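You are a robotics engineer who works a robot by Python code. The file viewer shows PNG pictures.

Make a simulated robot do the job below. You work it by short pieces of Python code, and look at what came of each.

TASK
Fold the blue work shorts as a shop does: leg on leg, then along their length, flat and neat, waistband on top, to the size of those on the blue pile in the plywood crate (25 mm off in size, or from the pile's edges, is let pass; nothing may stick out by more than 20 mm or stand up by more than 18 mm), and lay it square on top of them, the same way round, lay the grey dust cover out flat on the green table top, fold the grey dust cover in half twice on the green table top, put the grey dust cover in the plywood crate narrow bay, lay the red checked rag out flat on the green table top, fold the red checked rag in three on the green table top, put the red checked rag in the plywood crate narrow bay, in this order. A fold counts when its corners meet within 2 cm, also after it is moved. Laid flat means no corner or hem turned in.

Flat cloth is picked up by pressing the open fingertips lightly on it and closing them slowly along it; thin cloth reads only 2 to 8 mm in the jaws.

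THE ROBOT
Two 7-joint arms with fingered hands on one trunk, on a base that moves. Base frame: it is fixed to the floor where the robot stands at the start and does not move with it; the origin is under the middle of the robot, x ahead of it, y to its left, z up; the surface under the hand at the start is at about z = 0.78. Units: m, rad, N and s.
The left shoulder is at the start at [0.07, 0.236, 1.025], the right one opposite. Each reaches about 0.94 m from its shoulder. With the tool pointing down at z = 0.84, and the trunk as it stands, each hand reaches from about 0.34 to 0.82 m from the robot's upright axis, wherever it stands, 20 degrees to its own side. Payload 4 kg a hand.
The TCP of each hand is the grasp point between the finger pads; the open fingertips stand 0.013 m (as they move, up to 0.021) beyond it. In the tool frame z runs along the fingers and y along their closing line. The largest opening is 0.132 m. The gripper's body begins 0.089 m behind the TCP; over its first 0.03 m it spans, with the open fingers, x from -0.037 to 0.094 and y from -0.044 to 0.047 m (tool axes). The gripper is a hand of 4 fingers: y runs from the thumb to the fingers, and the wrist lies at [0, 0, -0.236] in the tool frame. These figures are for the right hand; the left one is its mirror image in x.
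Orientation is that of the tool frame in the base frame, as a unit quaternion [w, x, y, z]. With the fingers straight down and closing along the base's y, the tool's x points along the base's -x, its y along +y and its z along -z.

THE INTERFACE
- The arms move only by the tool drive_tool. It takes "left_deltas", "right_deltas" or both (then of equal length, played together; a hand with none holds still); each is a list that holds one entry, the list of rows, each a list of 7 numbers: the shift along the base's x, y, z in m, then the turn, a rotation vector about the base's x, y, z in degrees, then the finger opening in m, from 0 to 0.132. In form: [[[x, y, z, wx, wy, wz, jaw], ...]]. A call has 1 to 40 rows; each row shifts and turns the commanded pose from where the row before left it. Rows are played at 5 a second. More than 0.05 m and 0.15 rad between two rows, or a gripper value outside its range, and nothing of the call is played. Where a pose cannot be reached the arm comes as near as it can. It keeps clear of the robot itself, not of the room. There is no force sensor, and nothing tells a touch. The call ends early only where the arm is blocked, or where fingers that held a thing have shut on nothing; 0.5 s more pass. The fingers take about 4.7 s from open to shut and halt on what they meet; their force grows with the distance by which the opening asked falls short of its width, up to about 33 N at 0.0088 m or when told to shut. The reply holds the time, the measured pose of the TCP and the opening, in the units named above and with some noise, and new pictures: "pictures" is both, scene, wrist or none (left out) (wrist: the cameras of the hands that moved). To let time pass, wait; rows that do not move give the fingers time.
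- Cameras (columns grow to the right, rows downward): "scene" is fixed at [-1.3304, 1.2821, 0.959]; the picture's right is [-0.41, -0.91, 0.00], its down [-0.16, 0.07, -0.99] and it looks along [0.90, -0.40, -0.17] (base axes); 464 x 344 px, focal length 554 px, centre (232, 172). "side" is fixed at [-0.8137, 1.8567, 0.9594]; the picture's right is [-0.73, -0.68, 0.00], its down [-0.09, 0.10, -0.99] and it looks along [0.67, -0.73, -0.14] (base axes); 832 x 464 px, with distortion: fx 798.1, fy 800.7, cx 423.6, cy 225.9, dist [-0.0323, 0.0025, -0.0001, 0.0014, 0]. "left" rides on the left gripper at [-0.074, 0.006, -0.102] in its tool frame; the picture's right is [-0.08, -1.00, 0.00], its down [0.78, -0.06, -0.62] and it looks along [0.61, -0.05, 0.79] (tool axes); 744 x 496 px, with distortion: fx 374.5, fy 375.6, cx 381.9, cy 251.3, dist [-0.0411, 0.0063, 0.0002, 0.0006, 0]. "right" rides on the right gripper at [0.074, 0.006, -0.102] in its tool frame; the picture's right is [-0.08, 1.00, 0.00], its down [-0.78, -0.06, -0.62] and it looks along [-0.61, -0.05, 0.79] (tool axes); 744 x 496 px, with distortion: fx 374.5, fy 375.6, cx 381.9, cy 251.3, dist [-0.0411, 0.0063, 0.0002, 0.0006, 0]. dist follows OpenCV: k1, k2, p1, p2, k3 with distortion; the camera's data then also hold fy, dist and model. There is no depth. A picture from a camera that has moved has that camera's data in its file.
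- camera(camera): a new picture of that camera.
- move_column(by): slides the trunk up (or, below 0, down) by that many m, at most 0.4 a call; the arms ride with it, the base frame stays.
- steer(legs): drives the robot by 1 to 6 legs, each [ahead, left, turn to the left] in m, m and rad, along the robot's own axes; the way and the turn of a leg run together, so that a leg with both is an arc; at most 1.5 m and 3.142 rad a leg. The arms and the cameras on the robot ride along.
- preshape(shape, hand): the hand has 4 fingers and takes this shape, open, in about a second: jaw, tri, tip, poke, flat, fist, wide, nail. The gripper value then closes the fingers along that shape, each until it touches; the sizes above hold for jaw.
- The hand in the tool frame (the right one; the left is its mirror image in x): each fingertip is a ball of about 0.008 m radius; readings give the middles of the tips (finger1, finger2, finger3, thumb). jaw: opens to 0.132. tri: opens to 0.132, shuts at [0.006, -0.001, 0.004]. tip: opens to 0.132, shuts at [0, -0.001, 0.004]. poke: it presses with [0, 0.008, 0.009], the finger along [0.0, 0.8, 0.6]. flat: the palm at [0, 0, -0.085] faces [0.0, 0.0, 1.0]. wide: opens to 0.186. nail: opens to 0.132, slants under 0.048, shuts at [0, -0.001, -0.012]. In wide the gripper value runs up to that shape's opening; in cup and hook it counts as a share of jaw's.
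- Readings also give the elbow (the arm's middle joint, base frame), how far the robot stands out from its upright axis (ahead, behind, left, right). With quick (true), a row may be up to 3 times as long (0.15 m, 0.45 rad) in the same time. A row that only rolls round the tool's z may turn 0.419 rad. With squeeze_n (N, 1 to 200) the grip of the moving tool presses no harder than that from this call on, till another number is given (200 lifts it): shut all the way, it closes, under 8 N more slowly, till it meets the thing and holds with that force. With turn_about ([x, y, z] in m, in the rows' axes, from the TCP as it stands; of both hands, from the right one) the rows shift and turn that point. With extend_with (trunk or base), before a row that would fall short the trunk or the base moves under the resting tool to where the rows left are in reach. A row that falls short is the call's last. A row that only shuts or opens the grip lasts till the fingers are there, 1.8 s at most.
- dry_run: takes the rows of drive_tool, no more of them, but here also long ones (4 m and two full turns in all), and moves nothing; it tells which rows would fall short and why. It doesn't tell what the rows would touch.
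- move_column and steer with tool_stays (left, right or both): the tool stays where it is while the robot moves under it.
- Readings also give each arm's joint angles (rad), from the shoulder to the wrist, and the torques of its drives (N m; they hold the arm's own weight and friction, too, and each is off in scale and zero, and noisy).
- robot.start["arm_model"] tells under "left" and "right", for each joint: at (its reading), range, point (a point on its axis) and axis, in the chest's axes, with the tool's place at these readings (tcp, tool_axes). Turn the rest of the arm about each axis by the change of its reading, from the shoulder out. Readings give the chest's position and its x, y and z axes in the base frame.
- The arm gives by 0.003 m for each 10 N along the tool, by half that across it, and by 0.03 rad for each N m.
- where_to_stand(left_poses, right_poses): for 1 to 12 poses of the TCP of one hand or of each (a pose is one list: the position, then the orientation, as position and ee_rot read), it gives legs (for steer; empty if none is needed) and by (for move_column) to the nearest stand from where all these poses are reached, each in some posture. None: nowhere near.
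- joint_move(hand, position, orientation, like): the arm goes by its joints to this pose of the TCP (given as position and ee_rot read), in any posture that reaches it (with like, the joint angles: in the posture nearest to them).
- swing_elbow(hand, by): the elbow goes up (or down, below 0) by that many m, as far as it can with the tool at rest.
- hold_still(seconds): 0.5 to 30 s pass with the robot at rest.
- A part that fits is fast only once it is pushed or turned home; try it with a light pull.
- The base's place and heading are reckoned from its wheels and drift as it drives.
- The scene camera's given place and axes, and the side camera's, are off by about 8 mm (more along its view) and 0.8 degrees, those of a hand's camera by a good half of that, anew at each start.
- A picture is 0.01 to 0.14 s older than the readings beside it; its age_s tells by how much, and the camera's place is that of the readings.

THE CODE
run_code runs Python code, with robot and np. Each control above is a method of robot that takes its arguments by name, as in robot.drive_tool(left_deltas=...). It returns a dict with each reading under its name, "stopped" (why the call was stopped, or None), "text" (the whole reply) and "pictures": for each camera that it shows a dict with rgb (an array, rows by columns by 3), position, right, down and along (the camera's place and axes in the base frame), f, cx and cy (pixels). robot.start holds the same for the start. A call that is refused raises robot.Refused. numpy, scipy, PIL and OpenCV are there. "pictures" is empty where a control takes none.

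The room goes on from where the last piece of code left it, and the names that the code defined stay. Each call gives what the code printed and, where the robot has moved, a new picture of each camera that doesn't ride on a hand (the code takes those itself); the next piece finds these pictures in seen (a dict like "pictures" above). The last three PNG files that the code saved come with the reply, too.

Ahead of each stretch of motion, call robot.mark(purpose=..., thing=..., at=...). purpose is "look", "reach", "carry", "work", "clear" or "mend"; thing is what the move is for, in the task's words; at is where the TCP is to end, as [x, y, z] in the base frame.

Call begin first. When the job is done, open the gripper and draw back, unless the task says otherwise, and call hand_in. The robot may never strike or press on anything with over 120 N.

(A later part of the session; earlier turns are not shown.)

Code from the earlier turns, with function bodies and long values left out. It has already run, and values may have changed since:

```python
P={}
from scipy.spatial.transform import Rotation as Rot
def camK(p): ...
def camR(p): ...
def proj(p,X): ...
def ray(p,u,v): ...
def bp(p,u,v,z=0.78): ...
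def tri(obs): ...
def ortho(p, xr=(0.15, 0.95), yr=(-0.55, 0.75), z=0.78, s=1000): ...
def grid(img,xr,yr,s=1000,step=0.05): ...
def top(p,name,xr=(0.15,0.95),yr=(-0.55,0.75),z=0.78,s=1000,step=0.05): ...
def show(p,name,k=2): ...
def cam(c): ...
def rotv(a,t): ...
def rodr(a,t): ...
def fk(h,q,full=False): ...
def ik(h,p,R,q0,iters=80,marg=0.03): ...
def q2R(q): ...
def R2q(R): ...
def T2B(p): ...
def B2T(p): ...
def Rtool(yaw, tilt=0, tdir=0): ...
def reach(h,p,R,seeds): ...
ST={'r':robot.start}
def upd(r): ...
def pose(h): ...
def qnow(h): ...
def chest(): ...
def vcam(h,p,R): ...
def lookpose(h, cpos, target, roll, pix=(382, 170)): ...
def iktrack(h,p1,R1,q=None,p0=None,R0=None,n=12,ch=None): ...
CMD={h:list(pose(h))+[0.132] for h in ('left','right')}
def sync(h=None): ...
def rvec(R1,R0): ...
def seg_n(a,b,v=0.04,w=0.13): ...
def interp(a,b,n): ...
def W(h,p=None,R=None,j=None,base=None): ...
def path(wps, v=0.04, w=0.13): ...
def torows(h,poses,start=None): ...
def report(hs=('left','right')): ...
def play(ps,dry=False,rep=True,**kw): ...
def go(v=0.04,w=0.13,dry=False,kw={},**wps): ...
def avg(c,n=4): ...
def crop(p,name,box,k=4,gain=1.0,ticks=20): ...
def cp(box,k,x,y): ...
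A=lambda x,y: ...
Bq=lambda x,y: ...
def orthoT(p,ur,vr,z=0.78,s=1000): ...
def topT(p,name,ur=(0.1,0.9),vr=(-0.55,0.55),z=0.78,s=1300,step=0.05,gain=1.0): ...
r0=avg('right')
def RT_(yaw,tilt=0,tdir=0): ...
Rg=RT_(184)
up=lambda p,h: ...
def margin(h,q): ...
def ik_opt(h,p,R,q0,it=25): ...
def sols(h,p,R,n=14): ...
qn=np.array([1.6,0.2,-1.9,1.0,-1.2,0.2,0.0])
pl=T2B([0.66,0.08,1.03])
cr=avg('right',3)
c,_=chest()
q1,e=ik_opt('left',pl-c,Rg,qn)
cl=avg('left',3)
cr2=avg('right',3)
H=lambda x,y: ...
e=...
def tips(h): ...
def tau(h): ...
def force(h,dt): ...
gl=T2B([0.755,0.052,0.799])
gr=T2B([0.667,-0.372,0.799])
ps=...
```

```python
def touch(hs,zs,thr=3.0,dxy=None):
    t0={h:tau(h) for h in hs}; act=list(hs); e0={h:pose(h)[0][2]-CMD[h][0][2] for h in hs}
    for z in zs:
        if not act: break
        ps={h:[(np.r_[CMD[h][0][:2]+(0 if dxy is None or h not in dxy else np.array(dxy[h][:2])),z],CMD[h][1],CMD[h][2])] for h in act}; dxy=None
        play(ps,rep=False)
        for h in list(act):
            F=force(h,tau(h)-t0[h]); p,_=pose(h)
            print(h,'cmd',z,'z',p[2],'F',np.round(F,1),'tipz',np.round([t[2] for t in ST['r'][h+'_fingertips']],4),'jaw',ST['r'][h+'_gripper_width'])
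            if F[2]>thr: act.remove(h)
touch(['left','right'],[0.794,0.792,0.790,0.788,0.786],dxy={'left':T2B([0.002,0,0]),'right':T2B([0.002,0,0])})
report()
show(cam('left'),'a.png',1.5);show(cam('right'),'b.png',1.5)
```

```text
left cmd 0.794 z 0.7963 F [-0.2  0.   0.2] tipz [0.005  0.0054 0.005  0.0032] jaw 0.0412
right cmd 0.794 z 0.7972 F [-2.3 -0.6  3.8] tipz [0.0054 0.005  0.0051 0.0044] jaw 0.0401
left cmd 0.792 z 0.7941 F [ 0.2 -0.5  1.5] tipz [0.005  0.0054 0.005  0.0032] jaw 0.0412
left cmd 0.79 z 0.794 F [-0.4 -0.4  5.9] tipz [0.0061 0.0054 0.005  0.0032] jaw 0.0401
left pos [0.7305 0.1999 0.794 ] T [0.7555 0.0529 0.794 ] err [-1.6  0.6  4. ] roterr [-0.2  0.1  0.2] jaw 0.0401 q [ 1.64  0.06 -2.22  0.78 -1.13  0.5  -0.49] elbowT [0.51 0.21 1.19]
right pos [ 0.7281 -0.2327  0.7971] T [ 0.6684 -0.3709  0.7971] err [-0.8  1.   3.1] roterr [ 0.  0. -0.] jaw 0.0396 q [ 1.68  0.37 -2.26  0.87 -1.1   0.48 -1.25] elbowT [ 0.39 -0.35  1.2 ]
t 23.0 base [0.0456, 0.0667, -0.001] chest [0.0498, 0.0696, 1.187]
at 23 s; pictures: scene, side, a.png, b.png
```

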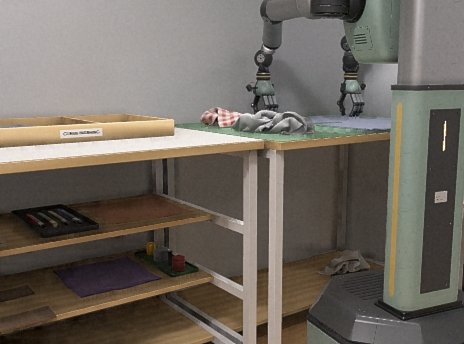

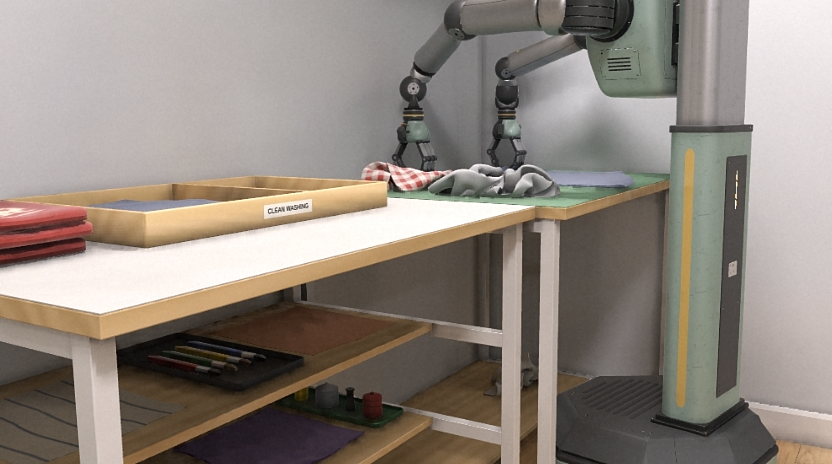

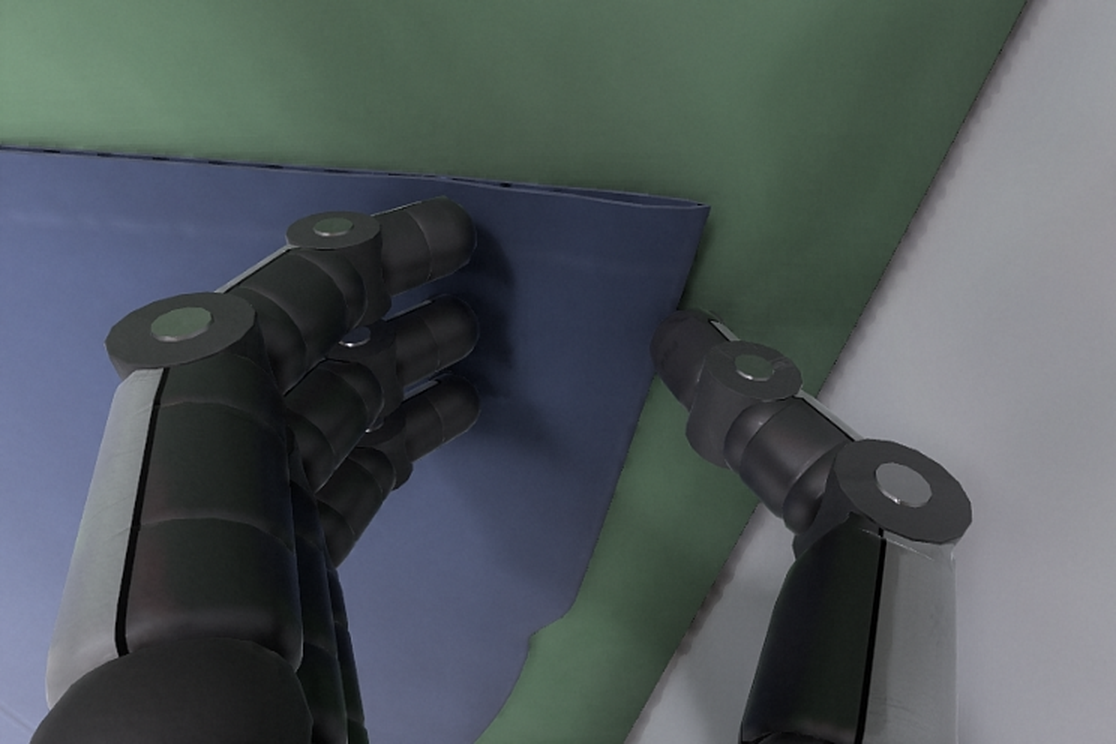

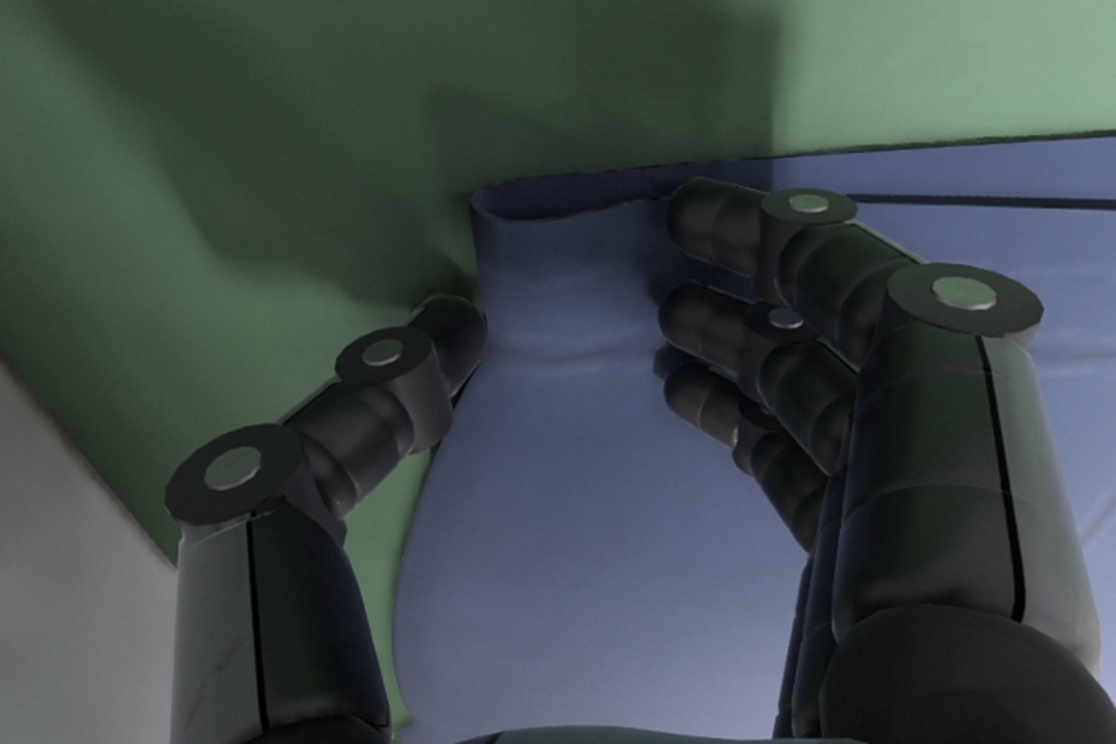

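```python
def about(w,pt_tool,Rn):
    # new TCP so that tool point pt_tool stays
    return w[0]+w[1]@pt_tool-Rn@pt_tool
def fy(j): return 0.008+j*0.5-0.0005   # finger tip centre y at opening j
def close_rows(h,j1,step=0.004,hold='fingers',R1=None,frac=1.0):
    w=tuple(CMD[h]); j0=w[2]; n=max(1,int(np.ceil(abs(j0-j1)/step))); out=[]
    R1=w[1] if R1 is None else R1; rv=rvec(R1,w[1])
    sg={'fingers':1,'thumb':-1,'none':0}[hold]
    loc=lambda j: np.array([0,sg*(fy(j0)+(fy(j)-fy(j0))*frac),0.005])
    anchor=w[0]+w[1]@loc(j0)
    for s in np.arange(1,n+1)/n:
        j=j0+(j1-j0)*s; R=Rot.from_rotvec(rv*s).as_matrix()@w[1]
        out.append((anchor-R@loc(j),R,j))
    return out
robot.mark(purpose='reach',thing='blue work shorts, far hem and waist corners',at=CMD['left'][0].tolist())
Rt=RT_(184,3.5,184)
ps={}
for h in ('left','right'):
    old=CMD[h]; w=(about(old,np.array([0,fy(0.04),0.005]),Rt),Rt,0.04)
    CMD[h]=list(w); rows=close_rows(h,0.02,R1=RT_(184,5,184)); CMD[h]=old
    ps[h]=[w,w]+rows
r=play(ps)
for h in ('left','right'): print(h,tau(h),[B2T(t) for t in tips(h)])
show(cam('left'),'a.png',1.5);show(cam('right'),'b.png',1.5)
```

```text
left pos [0.723  0.1977 0.7917] T [0.7477 0.0522 0.7917] err [0.2 0.9 3.2] roterr [ 0.1  0.2 -0.2] jaw 0.0115 q [ 1.6  -0.03 -2.32  0.6  -1.17  0.69 -0.58] elbowT [0.51 0.18 1.18]
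right pos [ 0.7201 -0.2347  0.7952] T [ 0.6602 -0.3713  0.7952] err [0.5 1.5 2.7] roterr [ 0.1 -0.4 -0.3] jaw 0.013 q [ 1.65  0.28 -2.33  0.73 -1.17  0.6  -1.31] elbowT [ 0.4  -0.32  1.19]
t 25.1 base [0.0456, 0.0667, -0.001] chest [0.05, 0.0697, 1.187]
left [24.07  0.72  3.21 -4.19 -0.2  -0.33  0.02] [array([0.7354, 0.0733, 0.7884]), array([0.7366, 0.0517, 0.7871]), array([0.7393, 0.0284, 0.7892]), array([0.7577, 0.0521, 0.7896])]
right [17.51 -0.17  2.41 -3.1  -0.21 -0.26 -0.07] [array([ 0.6489, -0.3949,  0.7922]), array([ 0.6475, -0.3721,  0.7921]), array([ 0.6467, -0.3491,  0.7916]), array([ 0.6713, -0.37  ,  0.7932])]
at 25 s; pictures: scene, side, a.png, b.png
```

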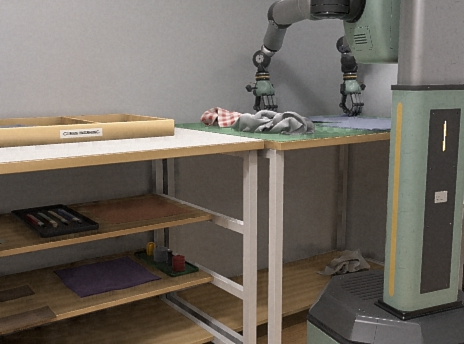

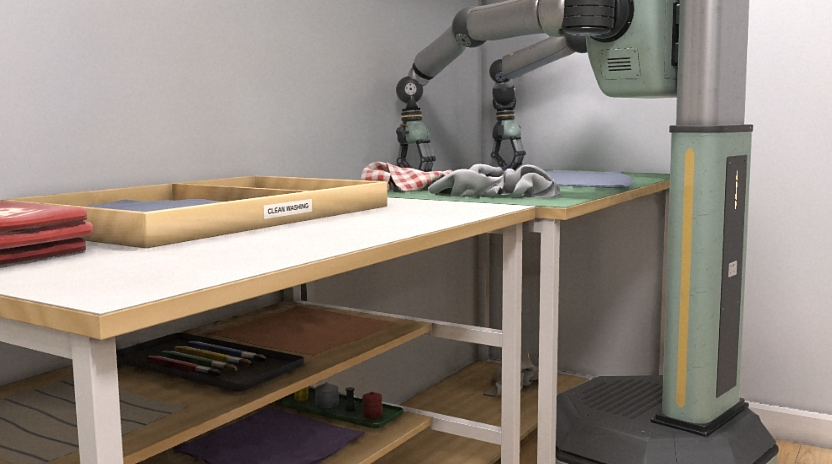

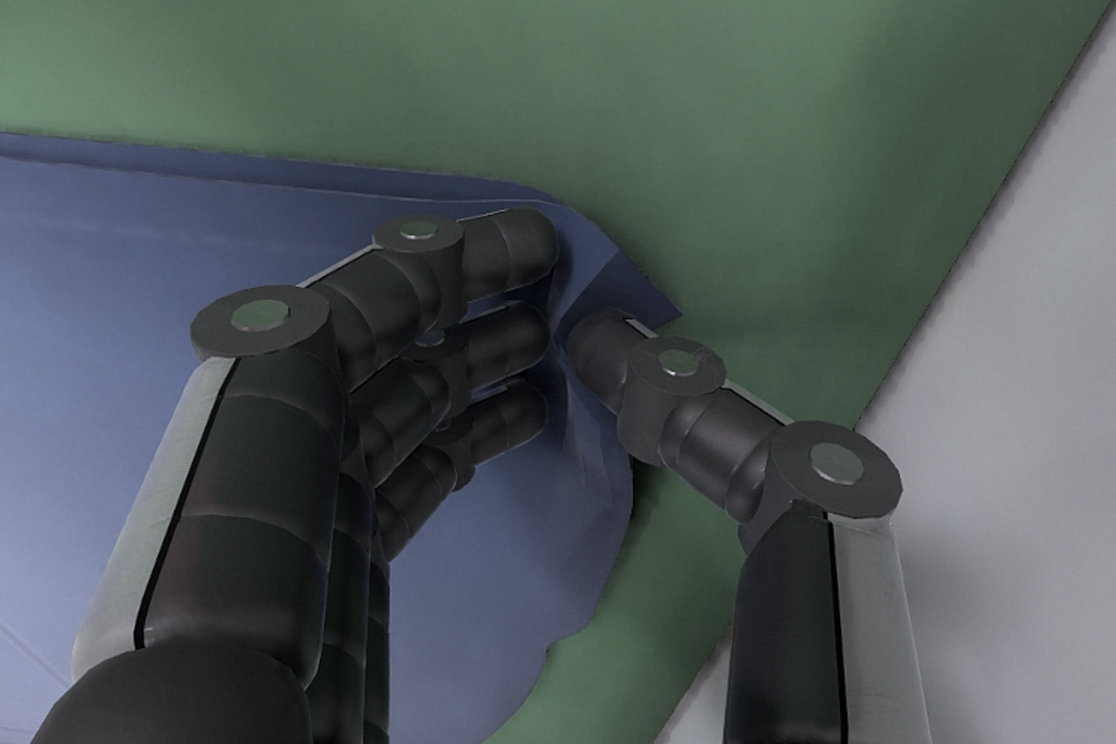

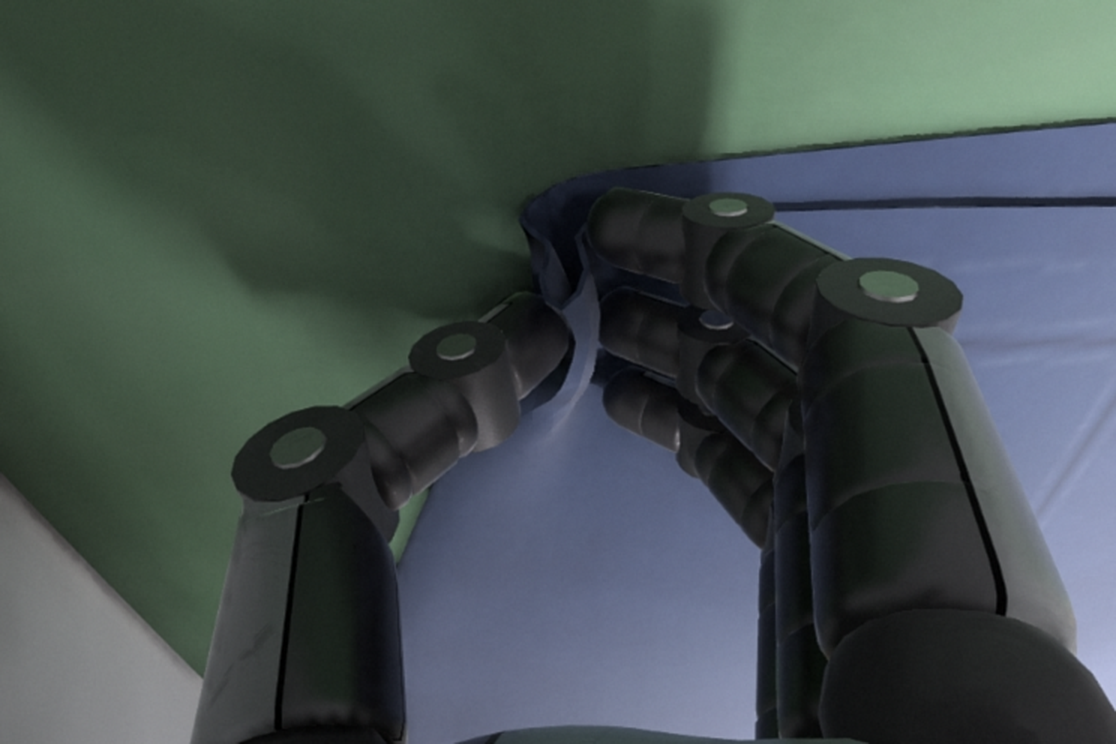

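```python
ps={h:[W(h,j=j) for j in (0.012,0.006,0.0,0.0)] for h in ('left','right')}
r=play(ps)
robot.mark(purpose='work',thing='blue work shorts, leg on leg',at=T2B([0.19,0.01,0.80]).tolist())
r=go(left=[(T2B([0.715,0.050,0.86]),Rg,0)],right=[(T2B([0.635,-0.373,0.85]),Rg,0)],v=0.015)
for h in ('left','right'): print(h,ST['r'][h+'_fingertips'])
show(cam('left'),'a.png',1.5);show(cam('right'),'b.png',1.5); crop(cam('side'),'c.png',(340,60,700,230),4,1.2)
```

```text
left pos [0.7233 0.198  0.7919] T [0.7481 0.0524 0.7919] err [0.5 1.2 3.4] roterr [-0.1 -0.  -0.3] jaw 0.0025 q [ 1.6  -0.03 -2.31  0.6  -1.17  0.68 -0.58] elbowT [0.51 0.18 1.18]
right pos [ 0.7217 -0.2341  0.796 ] T [ 0.6618 -0.371   0.796 ] err [2.1 2.1 3.5] roterr [ 0.2 -0.5 -0.1] jaw 0.004 q [ 1.65  0.28 -2.34  0.73 -1.17  0.61 -1.31] elbowT [ 0.4  -0.32  1.19]
t 26.9 base [0.0457, 0.0667, 0.0] chest [0.0504, 0.07, 1.1869]
left pos [0.689  0.1901 0.861 ] T [0.7129 0.0514 0.861 ] err [-2.3  1.   1. ] roterr [-0.1  0.1 -0.1] jaw 0.0 q [ 1.78  0.22 -2.05  1.15 -1.25  0.36 -0.37] elbowT [0.52 0.26 1.24]
right pos [ 0.6945 -0.24    0.851 ] T [ 0.634  -0.3714  0.851 ] err [-1.3  1.3  1. ] roterr [ 0.  -0.3 -0. ] jaw 0.0 q [ 1.81  0.54 -2.15  1.17 -1.22  0.35 -1.21] elbowT [ 0.35 -0.4   1.24]
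t 28.6 base [0.0456, 0.0667, -0.001] chest [0.0503, 0.0694, 1.1846]
left [[-0.0229, -0.0086, -0.0021], [0.0005, 0.014, 0.0082], [0.0225, -0.0029, 0.0016], [0.0003, 0.0007, -0.0021]]
right [[0.0231, -0.0076, -0.0018], [-0.0001, 0.0153, 0.0068], [-0.023, -0.0009, 0.0013], [0.0007, 0.0013, -0.0016]]
at 29 s; pictures: scene, side, a.png, b.png, c.png
```

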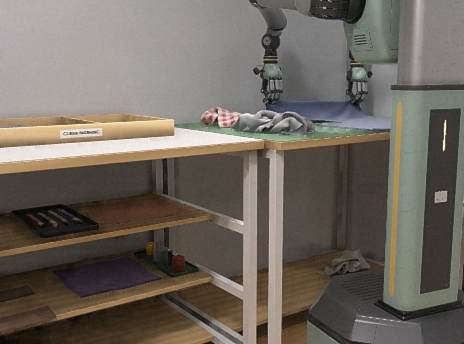

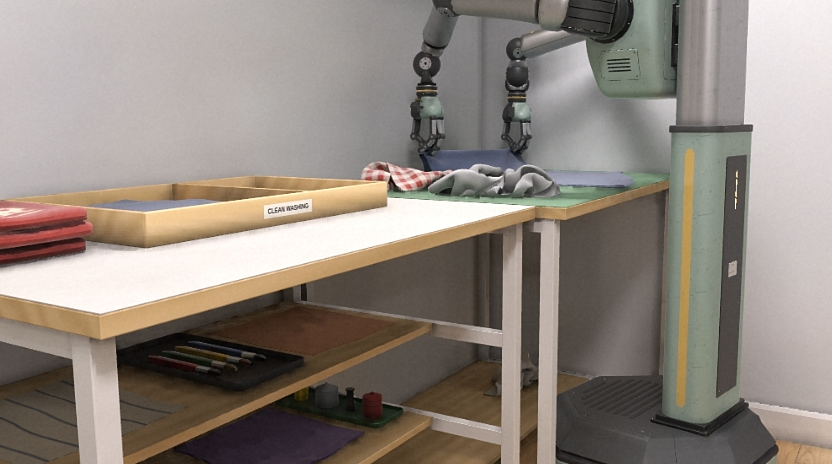

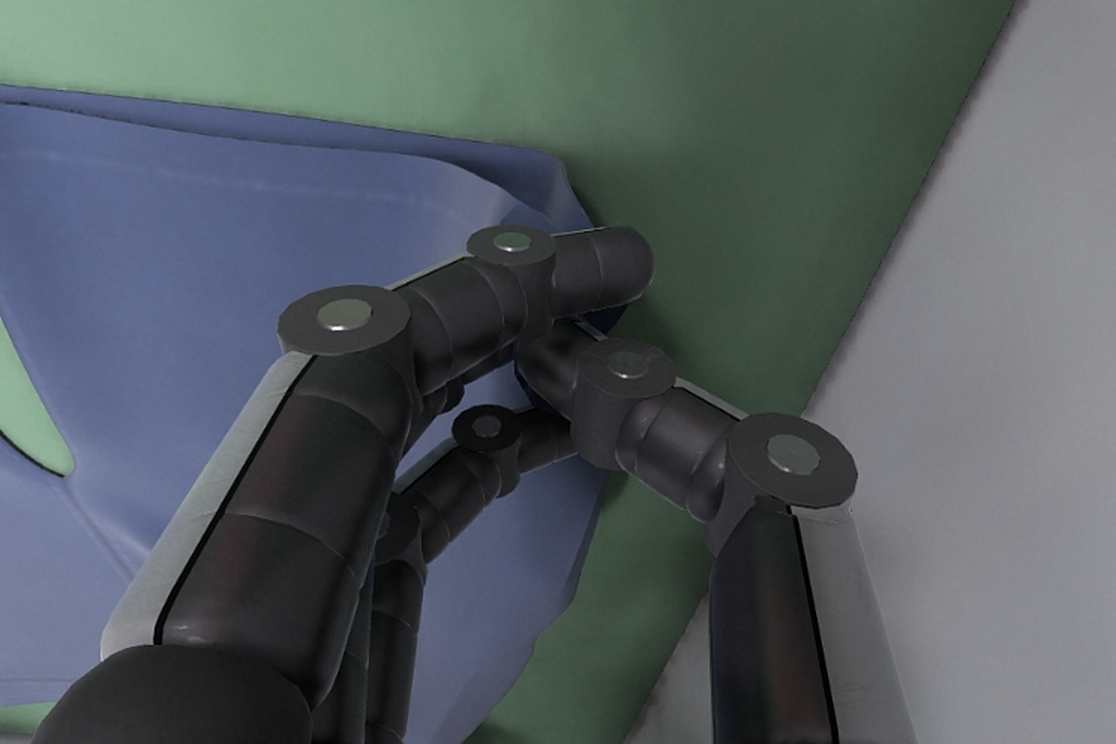

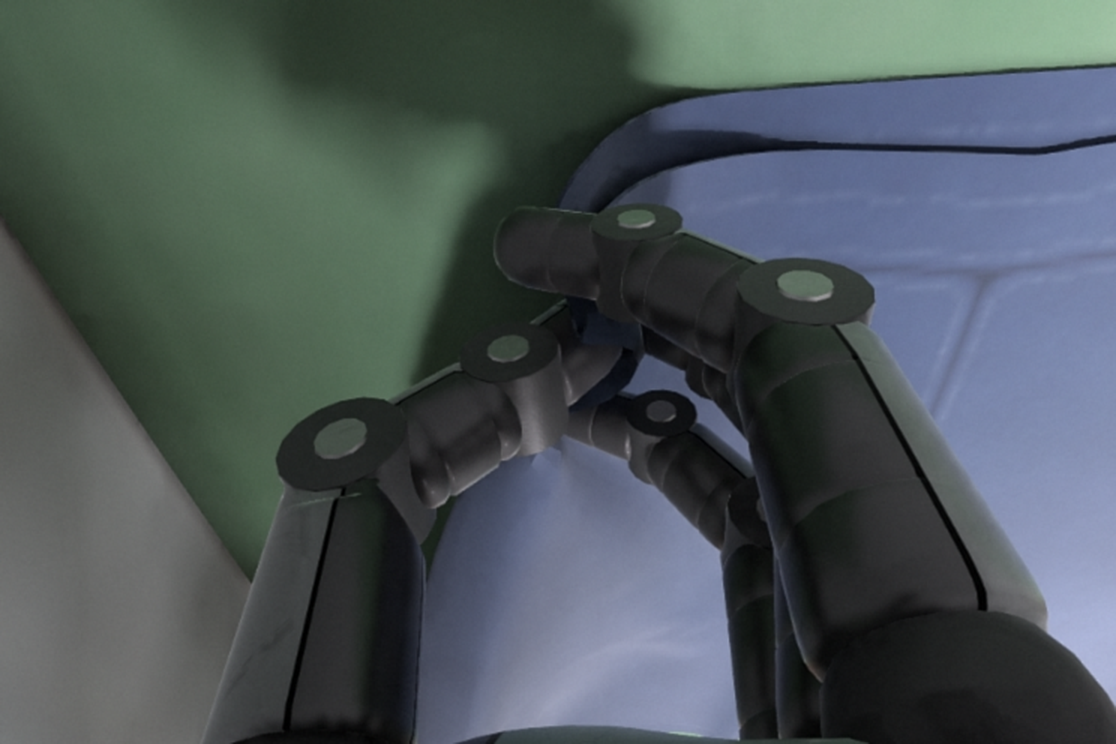

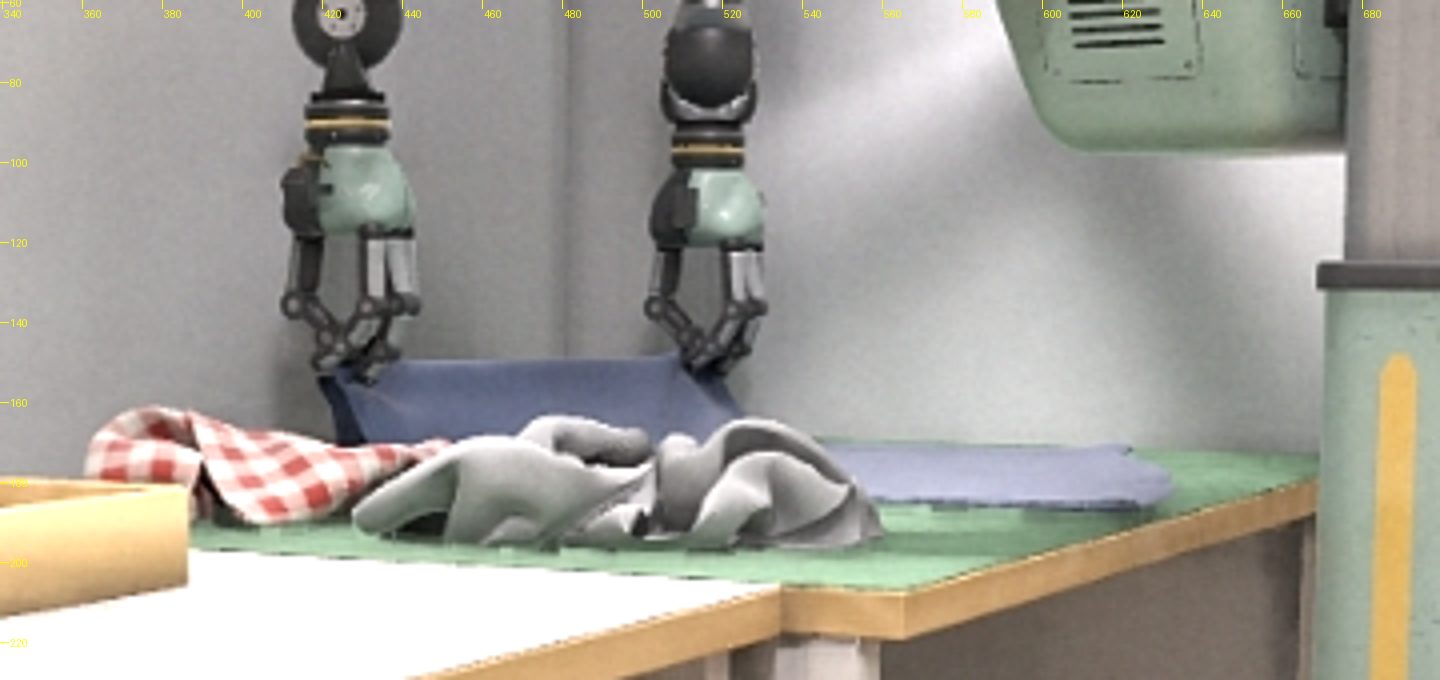

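```python
def chT(u,v,hd,z=1.185):
    p=T2B([u,v,z]); return p,rodr(np.array([0,0,1.]),np.radians(hd+11.3))
def chk(ch,items,q0=None):
    c,Rc=ch
    for h,pT,R in items:
        q,e=ik_opt(h,Rc.T@(T2B(pT)-c),Rc.T@R,(qnow(h) if q0 is None else q0))
        print('  ',h[0],pT,np.round(q,2),'e',round(e,3),'m',round(margin(h,q).min(),2),'elb',np.round(B2T(Rc@fk(h,q,True)[2][3]+c),2))
print(B2T(chest()[0]))
items=[('left',[0.55,0.04,0.98],Rg),('right',[0.55,-0.378,0.90],Rg),('left',[0.40,0.032,0.99],Rg),('right',[0.45,-0.383,0.915],Rg),('left',[0.185,0.02,0.80],Rg),('right',[0.321,-0.39,0.80],Rg),
       ('left',[0.46,-0.135,0.8],RT_(-86)),('right',[0.225,-0.15,0.8],RT_(94))]
for st in [(0.063,0.058,-11.3),(-0.137,0.046,-11.3),(-0.14,0.11,-11.3),(-0.11,0.12,-30)]:
    print(st); chk(chT(*st),items)
```

```text
[0.0629 0.0582 1.1846]
(0.063, 0.058, -11.3)
   l [0.55, 0.04, 0.98] [ 2.24  0.33 -2.11  1.9  -1.08  0.51  0.22] e 0.0 m 0.38 elb [0.46 0.3  1.38]
   r [0.55, -0.378, 0.9] [ 2.03  0.76 -2.23  1.6  -1.24  0.32 -1.06] e 0.0 m 0.23 elb [ 0.28 -0.45  1.29]
   l [0.4, 0.032, 0.99] [ 2.33  0.31 -1.9   2.32 -1.01  0.48  0.72] e 0.0 m 0.2 elb [0.44 0.3  1.41]
   r [0.45, -0.383, 0.915] [ 2.19  1.03 -2.26  1.97 -1.33  0.23 -0.97] e 0.0 m 0.14 elb [ 0.2  -0.5   1.29]
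   l [0.185, 0.02, 0.8] [ 1.63 -0.37 -1.9   2.44 -1.3  -0.23  1.47] e 0.0 m 0.03 elb [0.45 0.06 1.19]
   r [0.321, -0.39, 0.8] [ 1.69  1.44 -1.98  2.25 -1.34 -0.16 -1.05] e 0.0 m 0.12 elb [ 0.09 -0.54  1.18]
   l [0.46, -0.135, 0.8] [ 1.75 -0.17 -2.01  1.56 -1.1   0.18  2.01] e 0.0 m 0.23 elb [0.49 0.12 1.23]
   r [0.225, -0.15, 0.8] [ 1.4   0.56 -1.9   2.48 -1.44 -0.31  1.66] e 0.062 m 0.03 elb [ 0.35 -0.4   1.12]
(-0.137, 0.046, -11.3)
   l [0.55, 0.04, 0.98] [ 2.02  0.05 -2.35  0.94 -1.21  0.8  -0.45] e 0.0 m 0.21 elb [0.29 0.19 1.32]
   r [0.55, -0.378, 0.9] [ 1.72  0.09 -2.54  0.42 -1.15  0.9  -1.35] e 0.025 m 0.03 elb [ 0.22 -0.28  1.21]
   l [0.4, 0.032, 0.99] [ 2.23  0.3  -2.16  1.72 -1.11  0.57  0.07] e 0.0 m 0.36 elb [0.26 0.28 1.38]
   r [0.45, -0.383, 0.915] [ 1.93  0.44 -2.27  1.08 -1.24  0.54 -1.23] e 0.0 m 0.23 elb [ 0.16 -0.39  1.28]
   l [0.185, 0.02, 0.8] [ 1.82  0.17 -2.08  2.24 -1.05 -0.09  0.68] e 0.0 m 0.27 elb [0.31 0.23 1.26]
   r [0.321, -0.39, 0.8] [ 1.78  0.85 -2.13  1.64 -1.16  0.11 -1.06] e 0.0 m 0.3 elb [ 0.08 -0.49  1.22]
   l [0.46, -0.135, 0.8] [ 1.64 -0.29 -2.24  0.73 -1.12  0.55  1.39] e 0.0 m 0.11 elb [0.27 0.08 1.19]
   r [0.225, -0.15, 0.8] [ 1.81  0.47 -2.12  2.16 -1.09 -0.05  1.35] e 0.0 m 0.36 elb [ 0.17 -0.39  1.25]
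(-0.14, 0.11, -11.3)
   l [0.55, 0.04, 0.98] [ 1.98 -0.17 -2.53  0.73 -1.11  1.02 -0.36] e 0.0 m 0.03 elb [0.27 0.19 1.3 ]
   r [0.55, -0.378, 0.9] [ 1.77  0.23 -2.54  0.57 -1.02  0.85 -1.3 ] e 0.044 m 0.03 elb [ 0.2  -0.26  1.23]
   l [0.4, 0.032, 0.99] [ 2.2   0.12 -2.15  1.56 -1.09  0.63  0.11] e 0.0 m 0.38 elb [0.26 0.29 1.38]
   r [0.45, -0.383, 0.915] [ 1.88  0.44 -2.32  0.85 -1.28  0.61 -1.44] e 0.0 m 0.19 elb [ 0.16 -0.32  1.26]
   l [0.185, 0.02, 0.8] [ 1.81  0.01 -2.04  2.07 -1.05 -0.    0.69] e 0.0 m 0.41 elb [0.3  0.24 1.25]
   r [0.321, -0.39, 0.8] [ 1.77  0.91 -2.13  1.49 -1.18  0.15 -1.25] e 0.0 m 0.29 elb [ 0.06 -0.43  1.21]
   l [0.46, -0.135, 0.8] [ 1.66 -0.37 -2.33  0.71 -0.97  0.62  1.53] e 0.028 m 0.03 elb [0.25 0.12 1.19]
   r [0.225, -0.15, 0.8] [ 1.81  0.67 -2.13  2.15 -1.13 -0.06  1.16] e 0.0 m 0.34 elb [ 0.12 -0.38  1.24]
(-0.11, 0.12, -30)
   l [0.55, 0.04, 0.98] [ 2.14  0.49 -2.29  1.4  -1.24  0.57 -0.16] e 0.0 m 0.22 elb [0.38 0.27 1.34]
   r [0.55, -0.378, 0.9] [ 1.64 -0.2  -2.54  0.23 -1.06  0.97 -1.4 ] e 0.079 m 0.03 elb [ 0.17 -0.21  1.18]
   l [0.4, 0.032, 0.99] [ 2.3   0.57 -2.19  1.97 -1.17  0.49  0.33] e 0.0 m 0.3 elb [0.36 0.31 1.38]
   r [0.45, -0.383, 0.915] [ 1.76 -0.09 -2.54  0.47 -1.17  0.94 -1.48] e 0.013 m 0.03 elb [ 0.15 -0.25  1.23]
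   l [0.185, 0.02, 0.8] [ 1.82  0.22 -2.1   2.33 -1.05 -0.13  1.03] e 0.0 m 0.19 elb [0.38 0.16 1.26]
   r [0.321, -0.39, 0.8] [ 1.72  0.42 -2.15  1.23 -1.12  0.3  -1.32] e 0.0 m 0.34 elb [ 0.05 -0.38  1.22]
   l [0.46, -0.135, 0.8] [ 1.7   0.09 -2.13  1.12 -1.12  0.35  1.66] e 0.0 m 0.34 elb [0.37 0.12 1.21]
   r [0.225, -0.15, 0.8] [ 1.81  0.3  -2.1   1.98 -1.06  0.03  1.04] e 0.0 m 0.4 elb [ 0.08 -0.35  1.25]
at 29 s; pictures: none, as the robot has not moved
```

```python
def baseT():
    c,Rc=chest(); cT_=B2T(c); return cT_[0],cT_[1],np.degrees(np.arctan2(Rc[1,0],Rc[0,0]))-11.3
def ride(pT,b0,b1):
    a=np.radians(b1[2]-b0[2]); Rz=rodr(np.array([0,0,1.]),a); return Rz@(np.array(pT)-[b0[0],b0[1],0])+[b1[0],b1[1],0]
def leg(b1):
    b0=baseT(); a=np.radians(b1[2]-b0[2]); d=rodr(np.array([0,0,1.]),-np.radians(b0[2]))@np.array([b1[0]-b0[0],b1[1]-b0[1],0])
    # twist for an arc ending at d
    if abs(a)>1e-4:
        V=np.array([[np.sin(a),-(1-np.cos(a))],[1-np.cos(a),np.sin(a)]])/a; t=np.linalg.solve(V,d[:2])
    else: t=d[:2]
    return [float(t[0]),float(t[1]),float(a)]
b0=baseT(); b1=(-0.09,0.14,-22.0); print(b0,leg(b1))
aL=ride([0.385,0.030,0.985],b1,b0); aR=ride([0.39,-0.386,0.885],b1,b0); print(aL,aR,np.linalg.norm(aL-aR))
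for s in (0.25,0.5,0.75):
    bs=tuple(np.array(b0)+(np.array(b1)-b0)*s); print(ride(aL,b0,bs),ride(aR,b0,bs))
chk(chT(*b0),[('left',aL,RT_(189)),('right',aR,RT_(189))])
chk(chT(*b1),items[4:])
```

```text
(np.float64(0.06292357973532536), np.float64(0.058198566247736304), np.float64(-11.351566187638907)) [-0.17021044700317198, 0.03452856688408693, -0.18585023020639313]
[0.5501 0.0379 0.985 ] [ 0.6319 -0.37    0.885 ] 0.42787965597817335
[0.5104 0.0357 0.985 ] [ 0.5731 -0.3756  0.885 ]
[0.4696 0.0336 0.985 ] [ 0.5132 -0.3801  0.885 ]
[0.4278 0.0317 0.985 ] [ 0.4521 -0.3836  0.885 ]
   l [0.5501 0.0379 0.985 ] [ 2.26  0.32 -2.11  1.9  -1.08  0.52  0.31] e 0.0 m 0.38 elb [0.46 0.3  1.39]
   r [ 0.6319 -0.37    0.885 ] [ 1.89  0.52 -2.23  1.19 -1.21  0.44 -1.27] e 0.0 m 0.25 elb [ 0.35 -0.39  1.27]
   l [0.185, 0.02, 0.8] [ 1.81  0.01 -2.04  2.19 -1.05 -0.06  0.99] e 0.0 m 0.32 elb [0.37 0.18 1.26]
   r [0.321, -0.39, 0.8] [ 1.76  0.74 -2.14  1.44 -1.15  0.19 -1.32] e 0.0 m 0.31 elb [ 0.06 -0.41  1.22]
   l [0.46, -0.135, 0.8] [ 1.66 -0.22 -2.17  0.84 -1.14  0.47  1.59] e 0.0 m 0.18 elb [0.33 0.11 1.2 ]
   r [0.225, -0.15, 0.8] [ 1.81  0.56 -2.13  2.16 -1.11 -0.06  1.07] e 0.0 m 0.35 elb [ 0.1  -0.37  1.24]
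at 29 s; pictures: none, as the robot has not moved
```

```python
print('bin base',B2T(bp(P['left'],990/2,780/2,0)),'leg',B2T(bp(P['left'],876/2,718/2,0)),'wall',B2T(bp(P['left'],600/2,870/2,0)))
robot.mark(purpose='work',thing='blue work shorts, leg on leg',at=T2B([0.19,0.02,0.80]).tolist())
r=go(left=[(T2B([0.64,0.045,0.945]),RT_(186),0),(T2B([0.555,0.040,0.985]),RT_(189),0)],right=[(T2B([0.625,-0.372,0.868]),RT_(186),0),(T2B([0.615,-0.372,0.88]),RT_(189),0)],v=0.02)
r=upd(robot.steer(legs=[leg(b1)])); sync(); report(); print(baseT())
cl=cam('left');cr=cam('right')
show(cl,'a.png',1.5);show(cr,'b.png',1.5); crop(cam('side'),'c.png',(380,30,740,230),4,1.2)
```

```text
bin base [-1.4282 -0.0771  0.    ] leg [-1.0944  0.2329  0.    ] wall [-1.805   1.1431  0.    ]
left pos [0.5331 0.149  0.9858] T [0.552  0.0417 0.9858] err [-3.3  1.   0.8] roterr [ 0.1  0.3 -0.2] jaw 0.0 q [ 2.18  0.36 -2.    1.88 -1.21  0.48  0.26] elbowT [0.47 0.32 1.37]
right pos [ 0.6747 -0.243   0.8805] T [ 0.614  -0.3705  0.8805] err [-1.3  1.3  0.5] roterr [ 0.1 -0.1  0.1] jaw 0.0 q [ 1.88  0.6  -2.14  1.29 -1.26  0.35 -1.26] elbowT [ 0.33 -0.41  1.26]
t 31.9 base [0.0456, 0.0667, -0.001] chest [0.0501, 0.0697, 1.1854]
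left pos [0.3705 0.1054 0.9859] T [0.384  0.0308 0.9859] err [0. 0. 0.] roterr [0. 0. 0.] jaw 0.0 q [ 2.18  0.36 -2.    1.88 -1.21  0.48  0.26] elbowT [0.35 0.32 1.37]
right pos [ 0.4345 -0.3066  0.8805] T [ 0.366  -0.3858  0.8805] err [0. 0. 0.] roterr [0. 0. 0.] jaw 0.0 q [ 1.88  0.6  -2.14  1.29 -1.26  0.35 -1.26] elbowT [ 0.08 -0.38  1.26]
t 34.0 base [-0.1242, 0.121, -0.191] chest [-0.1194, 0.1196, 1.1855]
(np.float64(-0.09365023137906048), np.float64(0.14067748278473152), np.float64(-22.32900696027494))
at 35 s; pictures: scene, side, a.png, b.png, c.png
```

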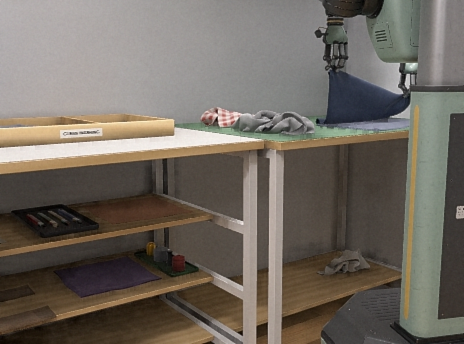

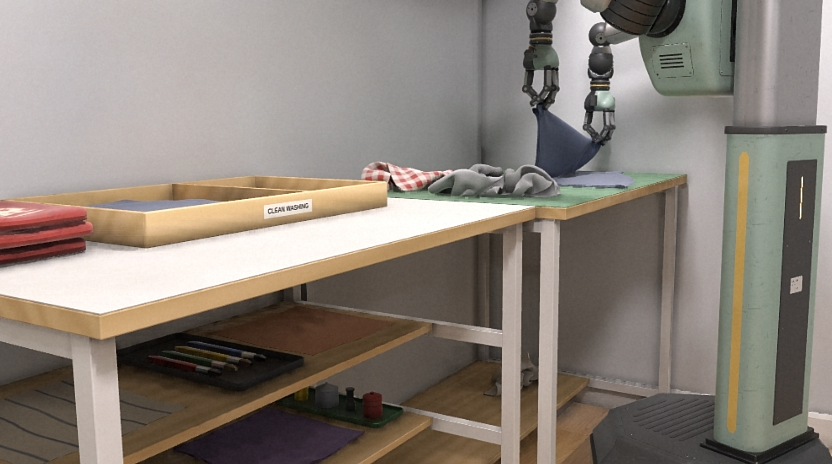

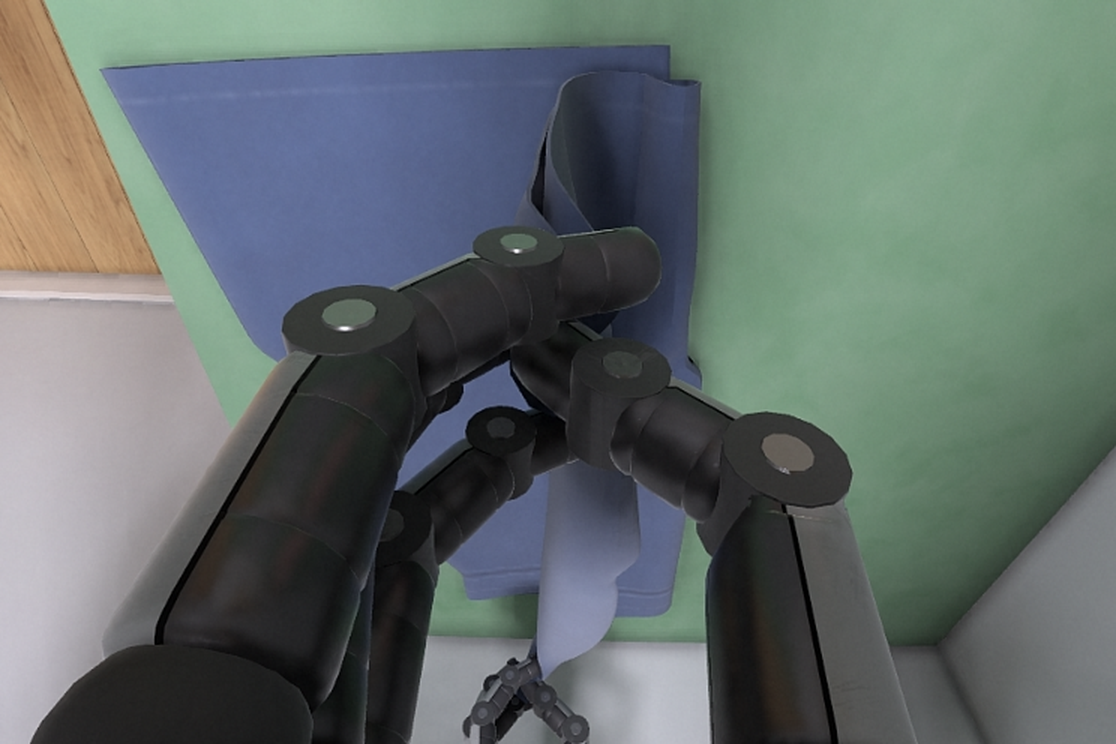

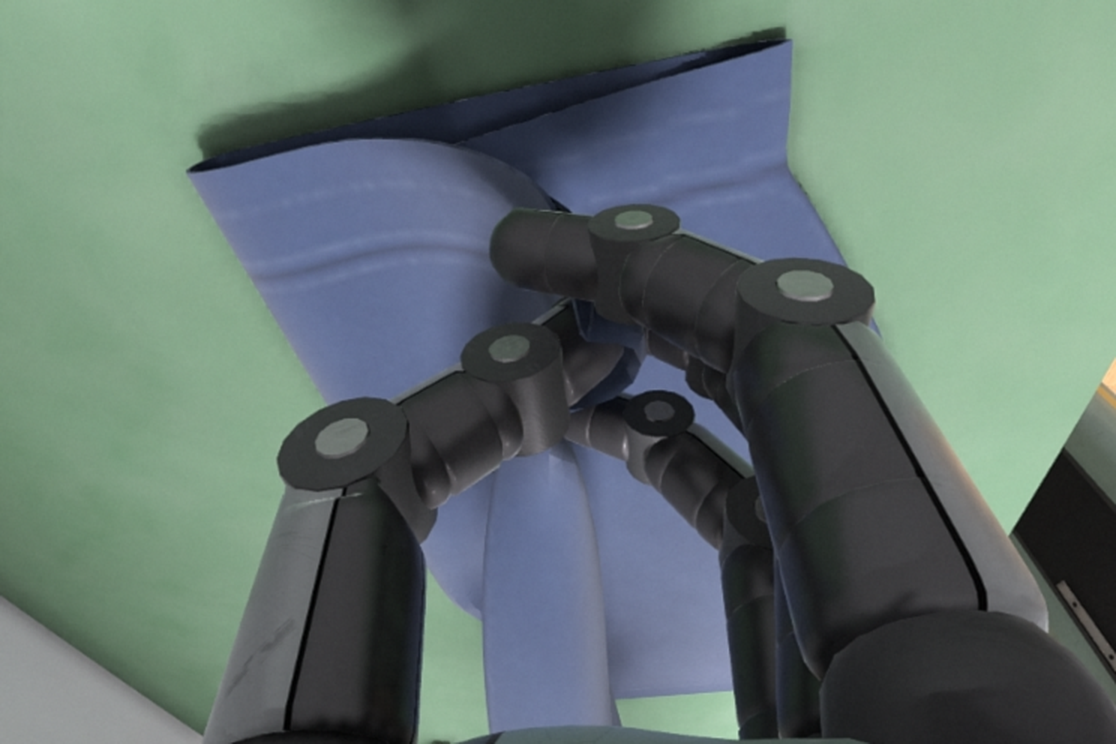

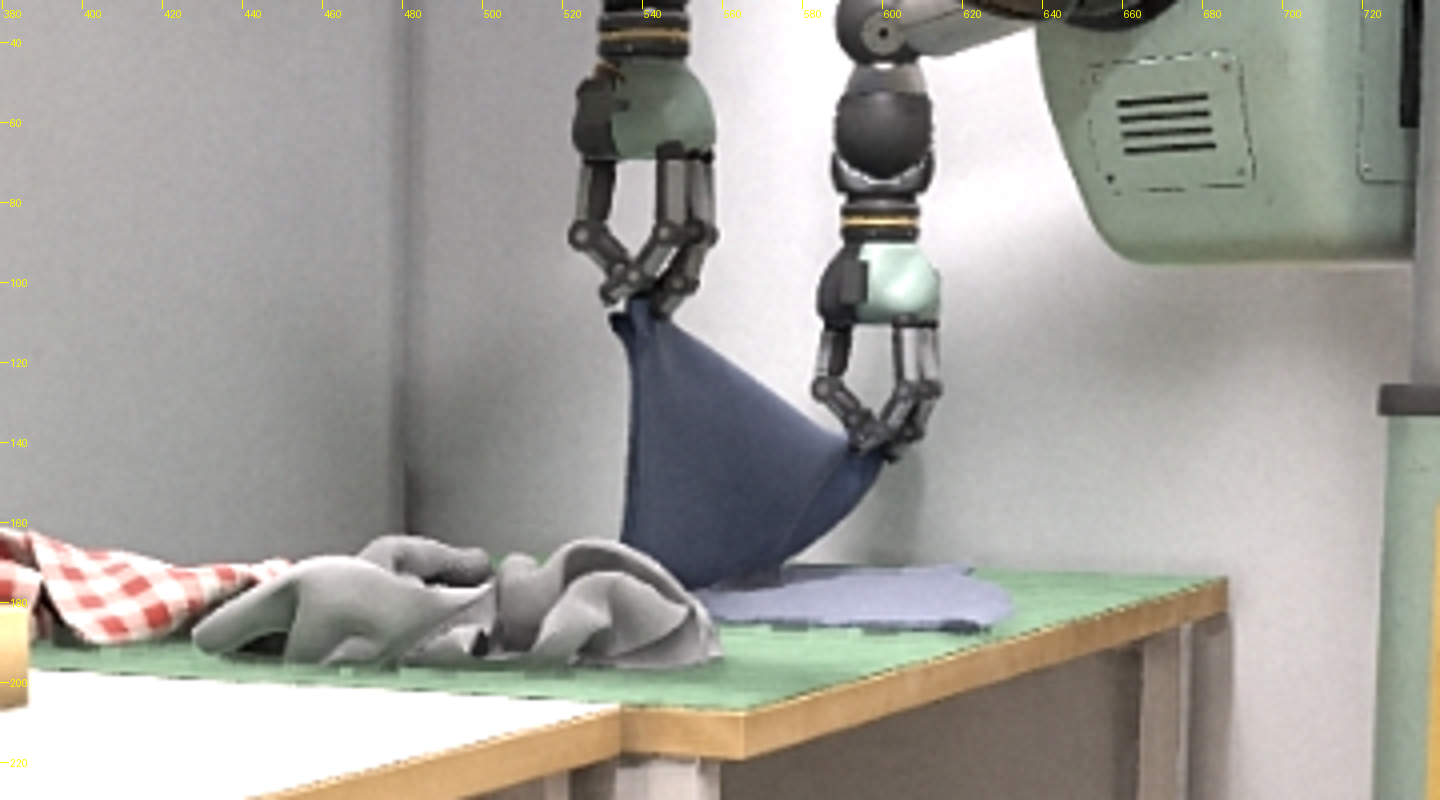

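```python
cl=avg('left',3);cr=avg('right',3)
topT(cl,'a.png',(0.1,0.6),(-0.5,0.15),z=0.78,s=2000); topT(cr,'b.png',(0.1,0.6),(-0.5,0.15),z=0.78,s=2000)
H15=lambda x,y:((x+.5)/1.5-.5,(y+.5)/1.5-.5)
for n,p,a,z in [('N1',cl,(103,69),0.783),('near inner',cl,(668,45),0.781),('far inner',cl,(698,82),0.785),('N2',cr,(791,41),0.787),('wfold',cr,(188,172),0.79)]:
    print(n,B2T(bp(p,*H15(*a),z)))
```

```text
N1 [0.1459 0.0514 0.783 ]
near inner [0.4241 0.0689 0.781 ]
far inner [0.4403 0.0542 0.785 ]
N2 [ 0.2934 -0.4288  0.787 ]
wfold [ 0.497  -0.4136  0.79  ]
at 35 s; pictures: a.png, b.png
```

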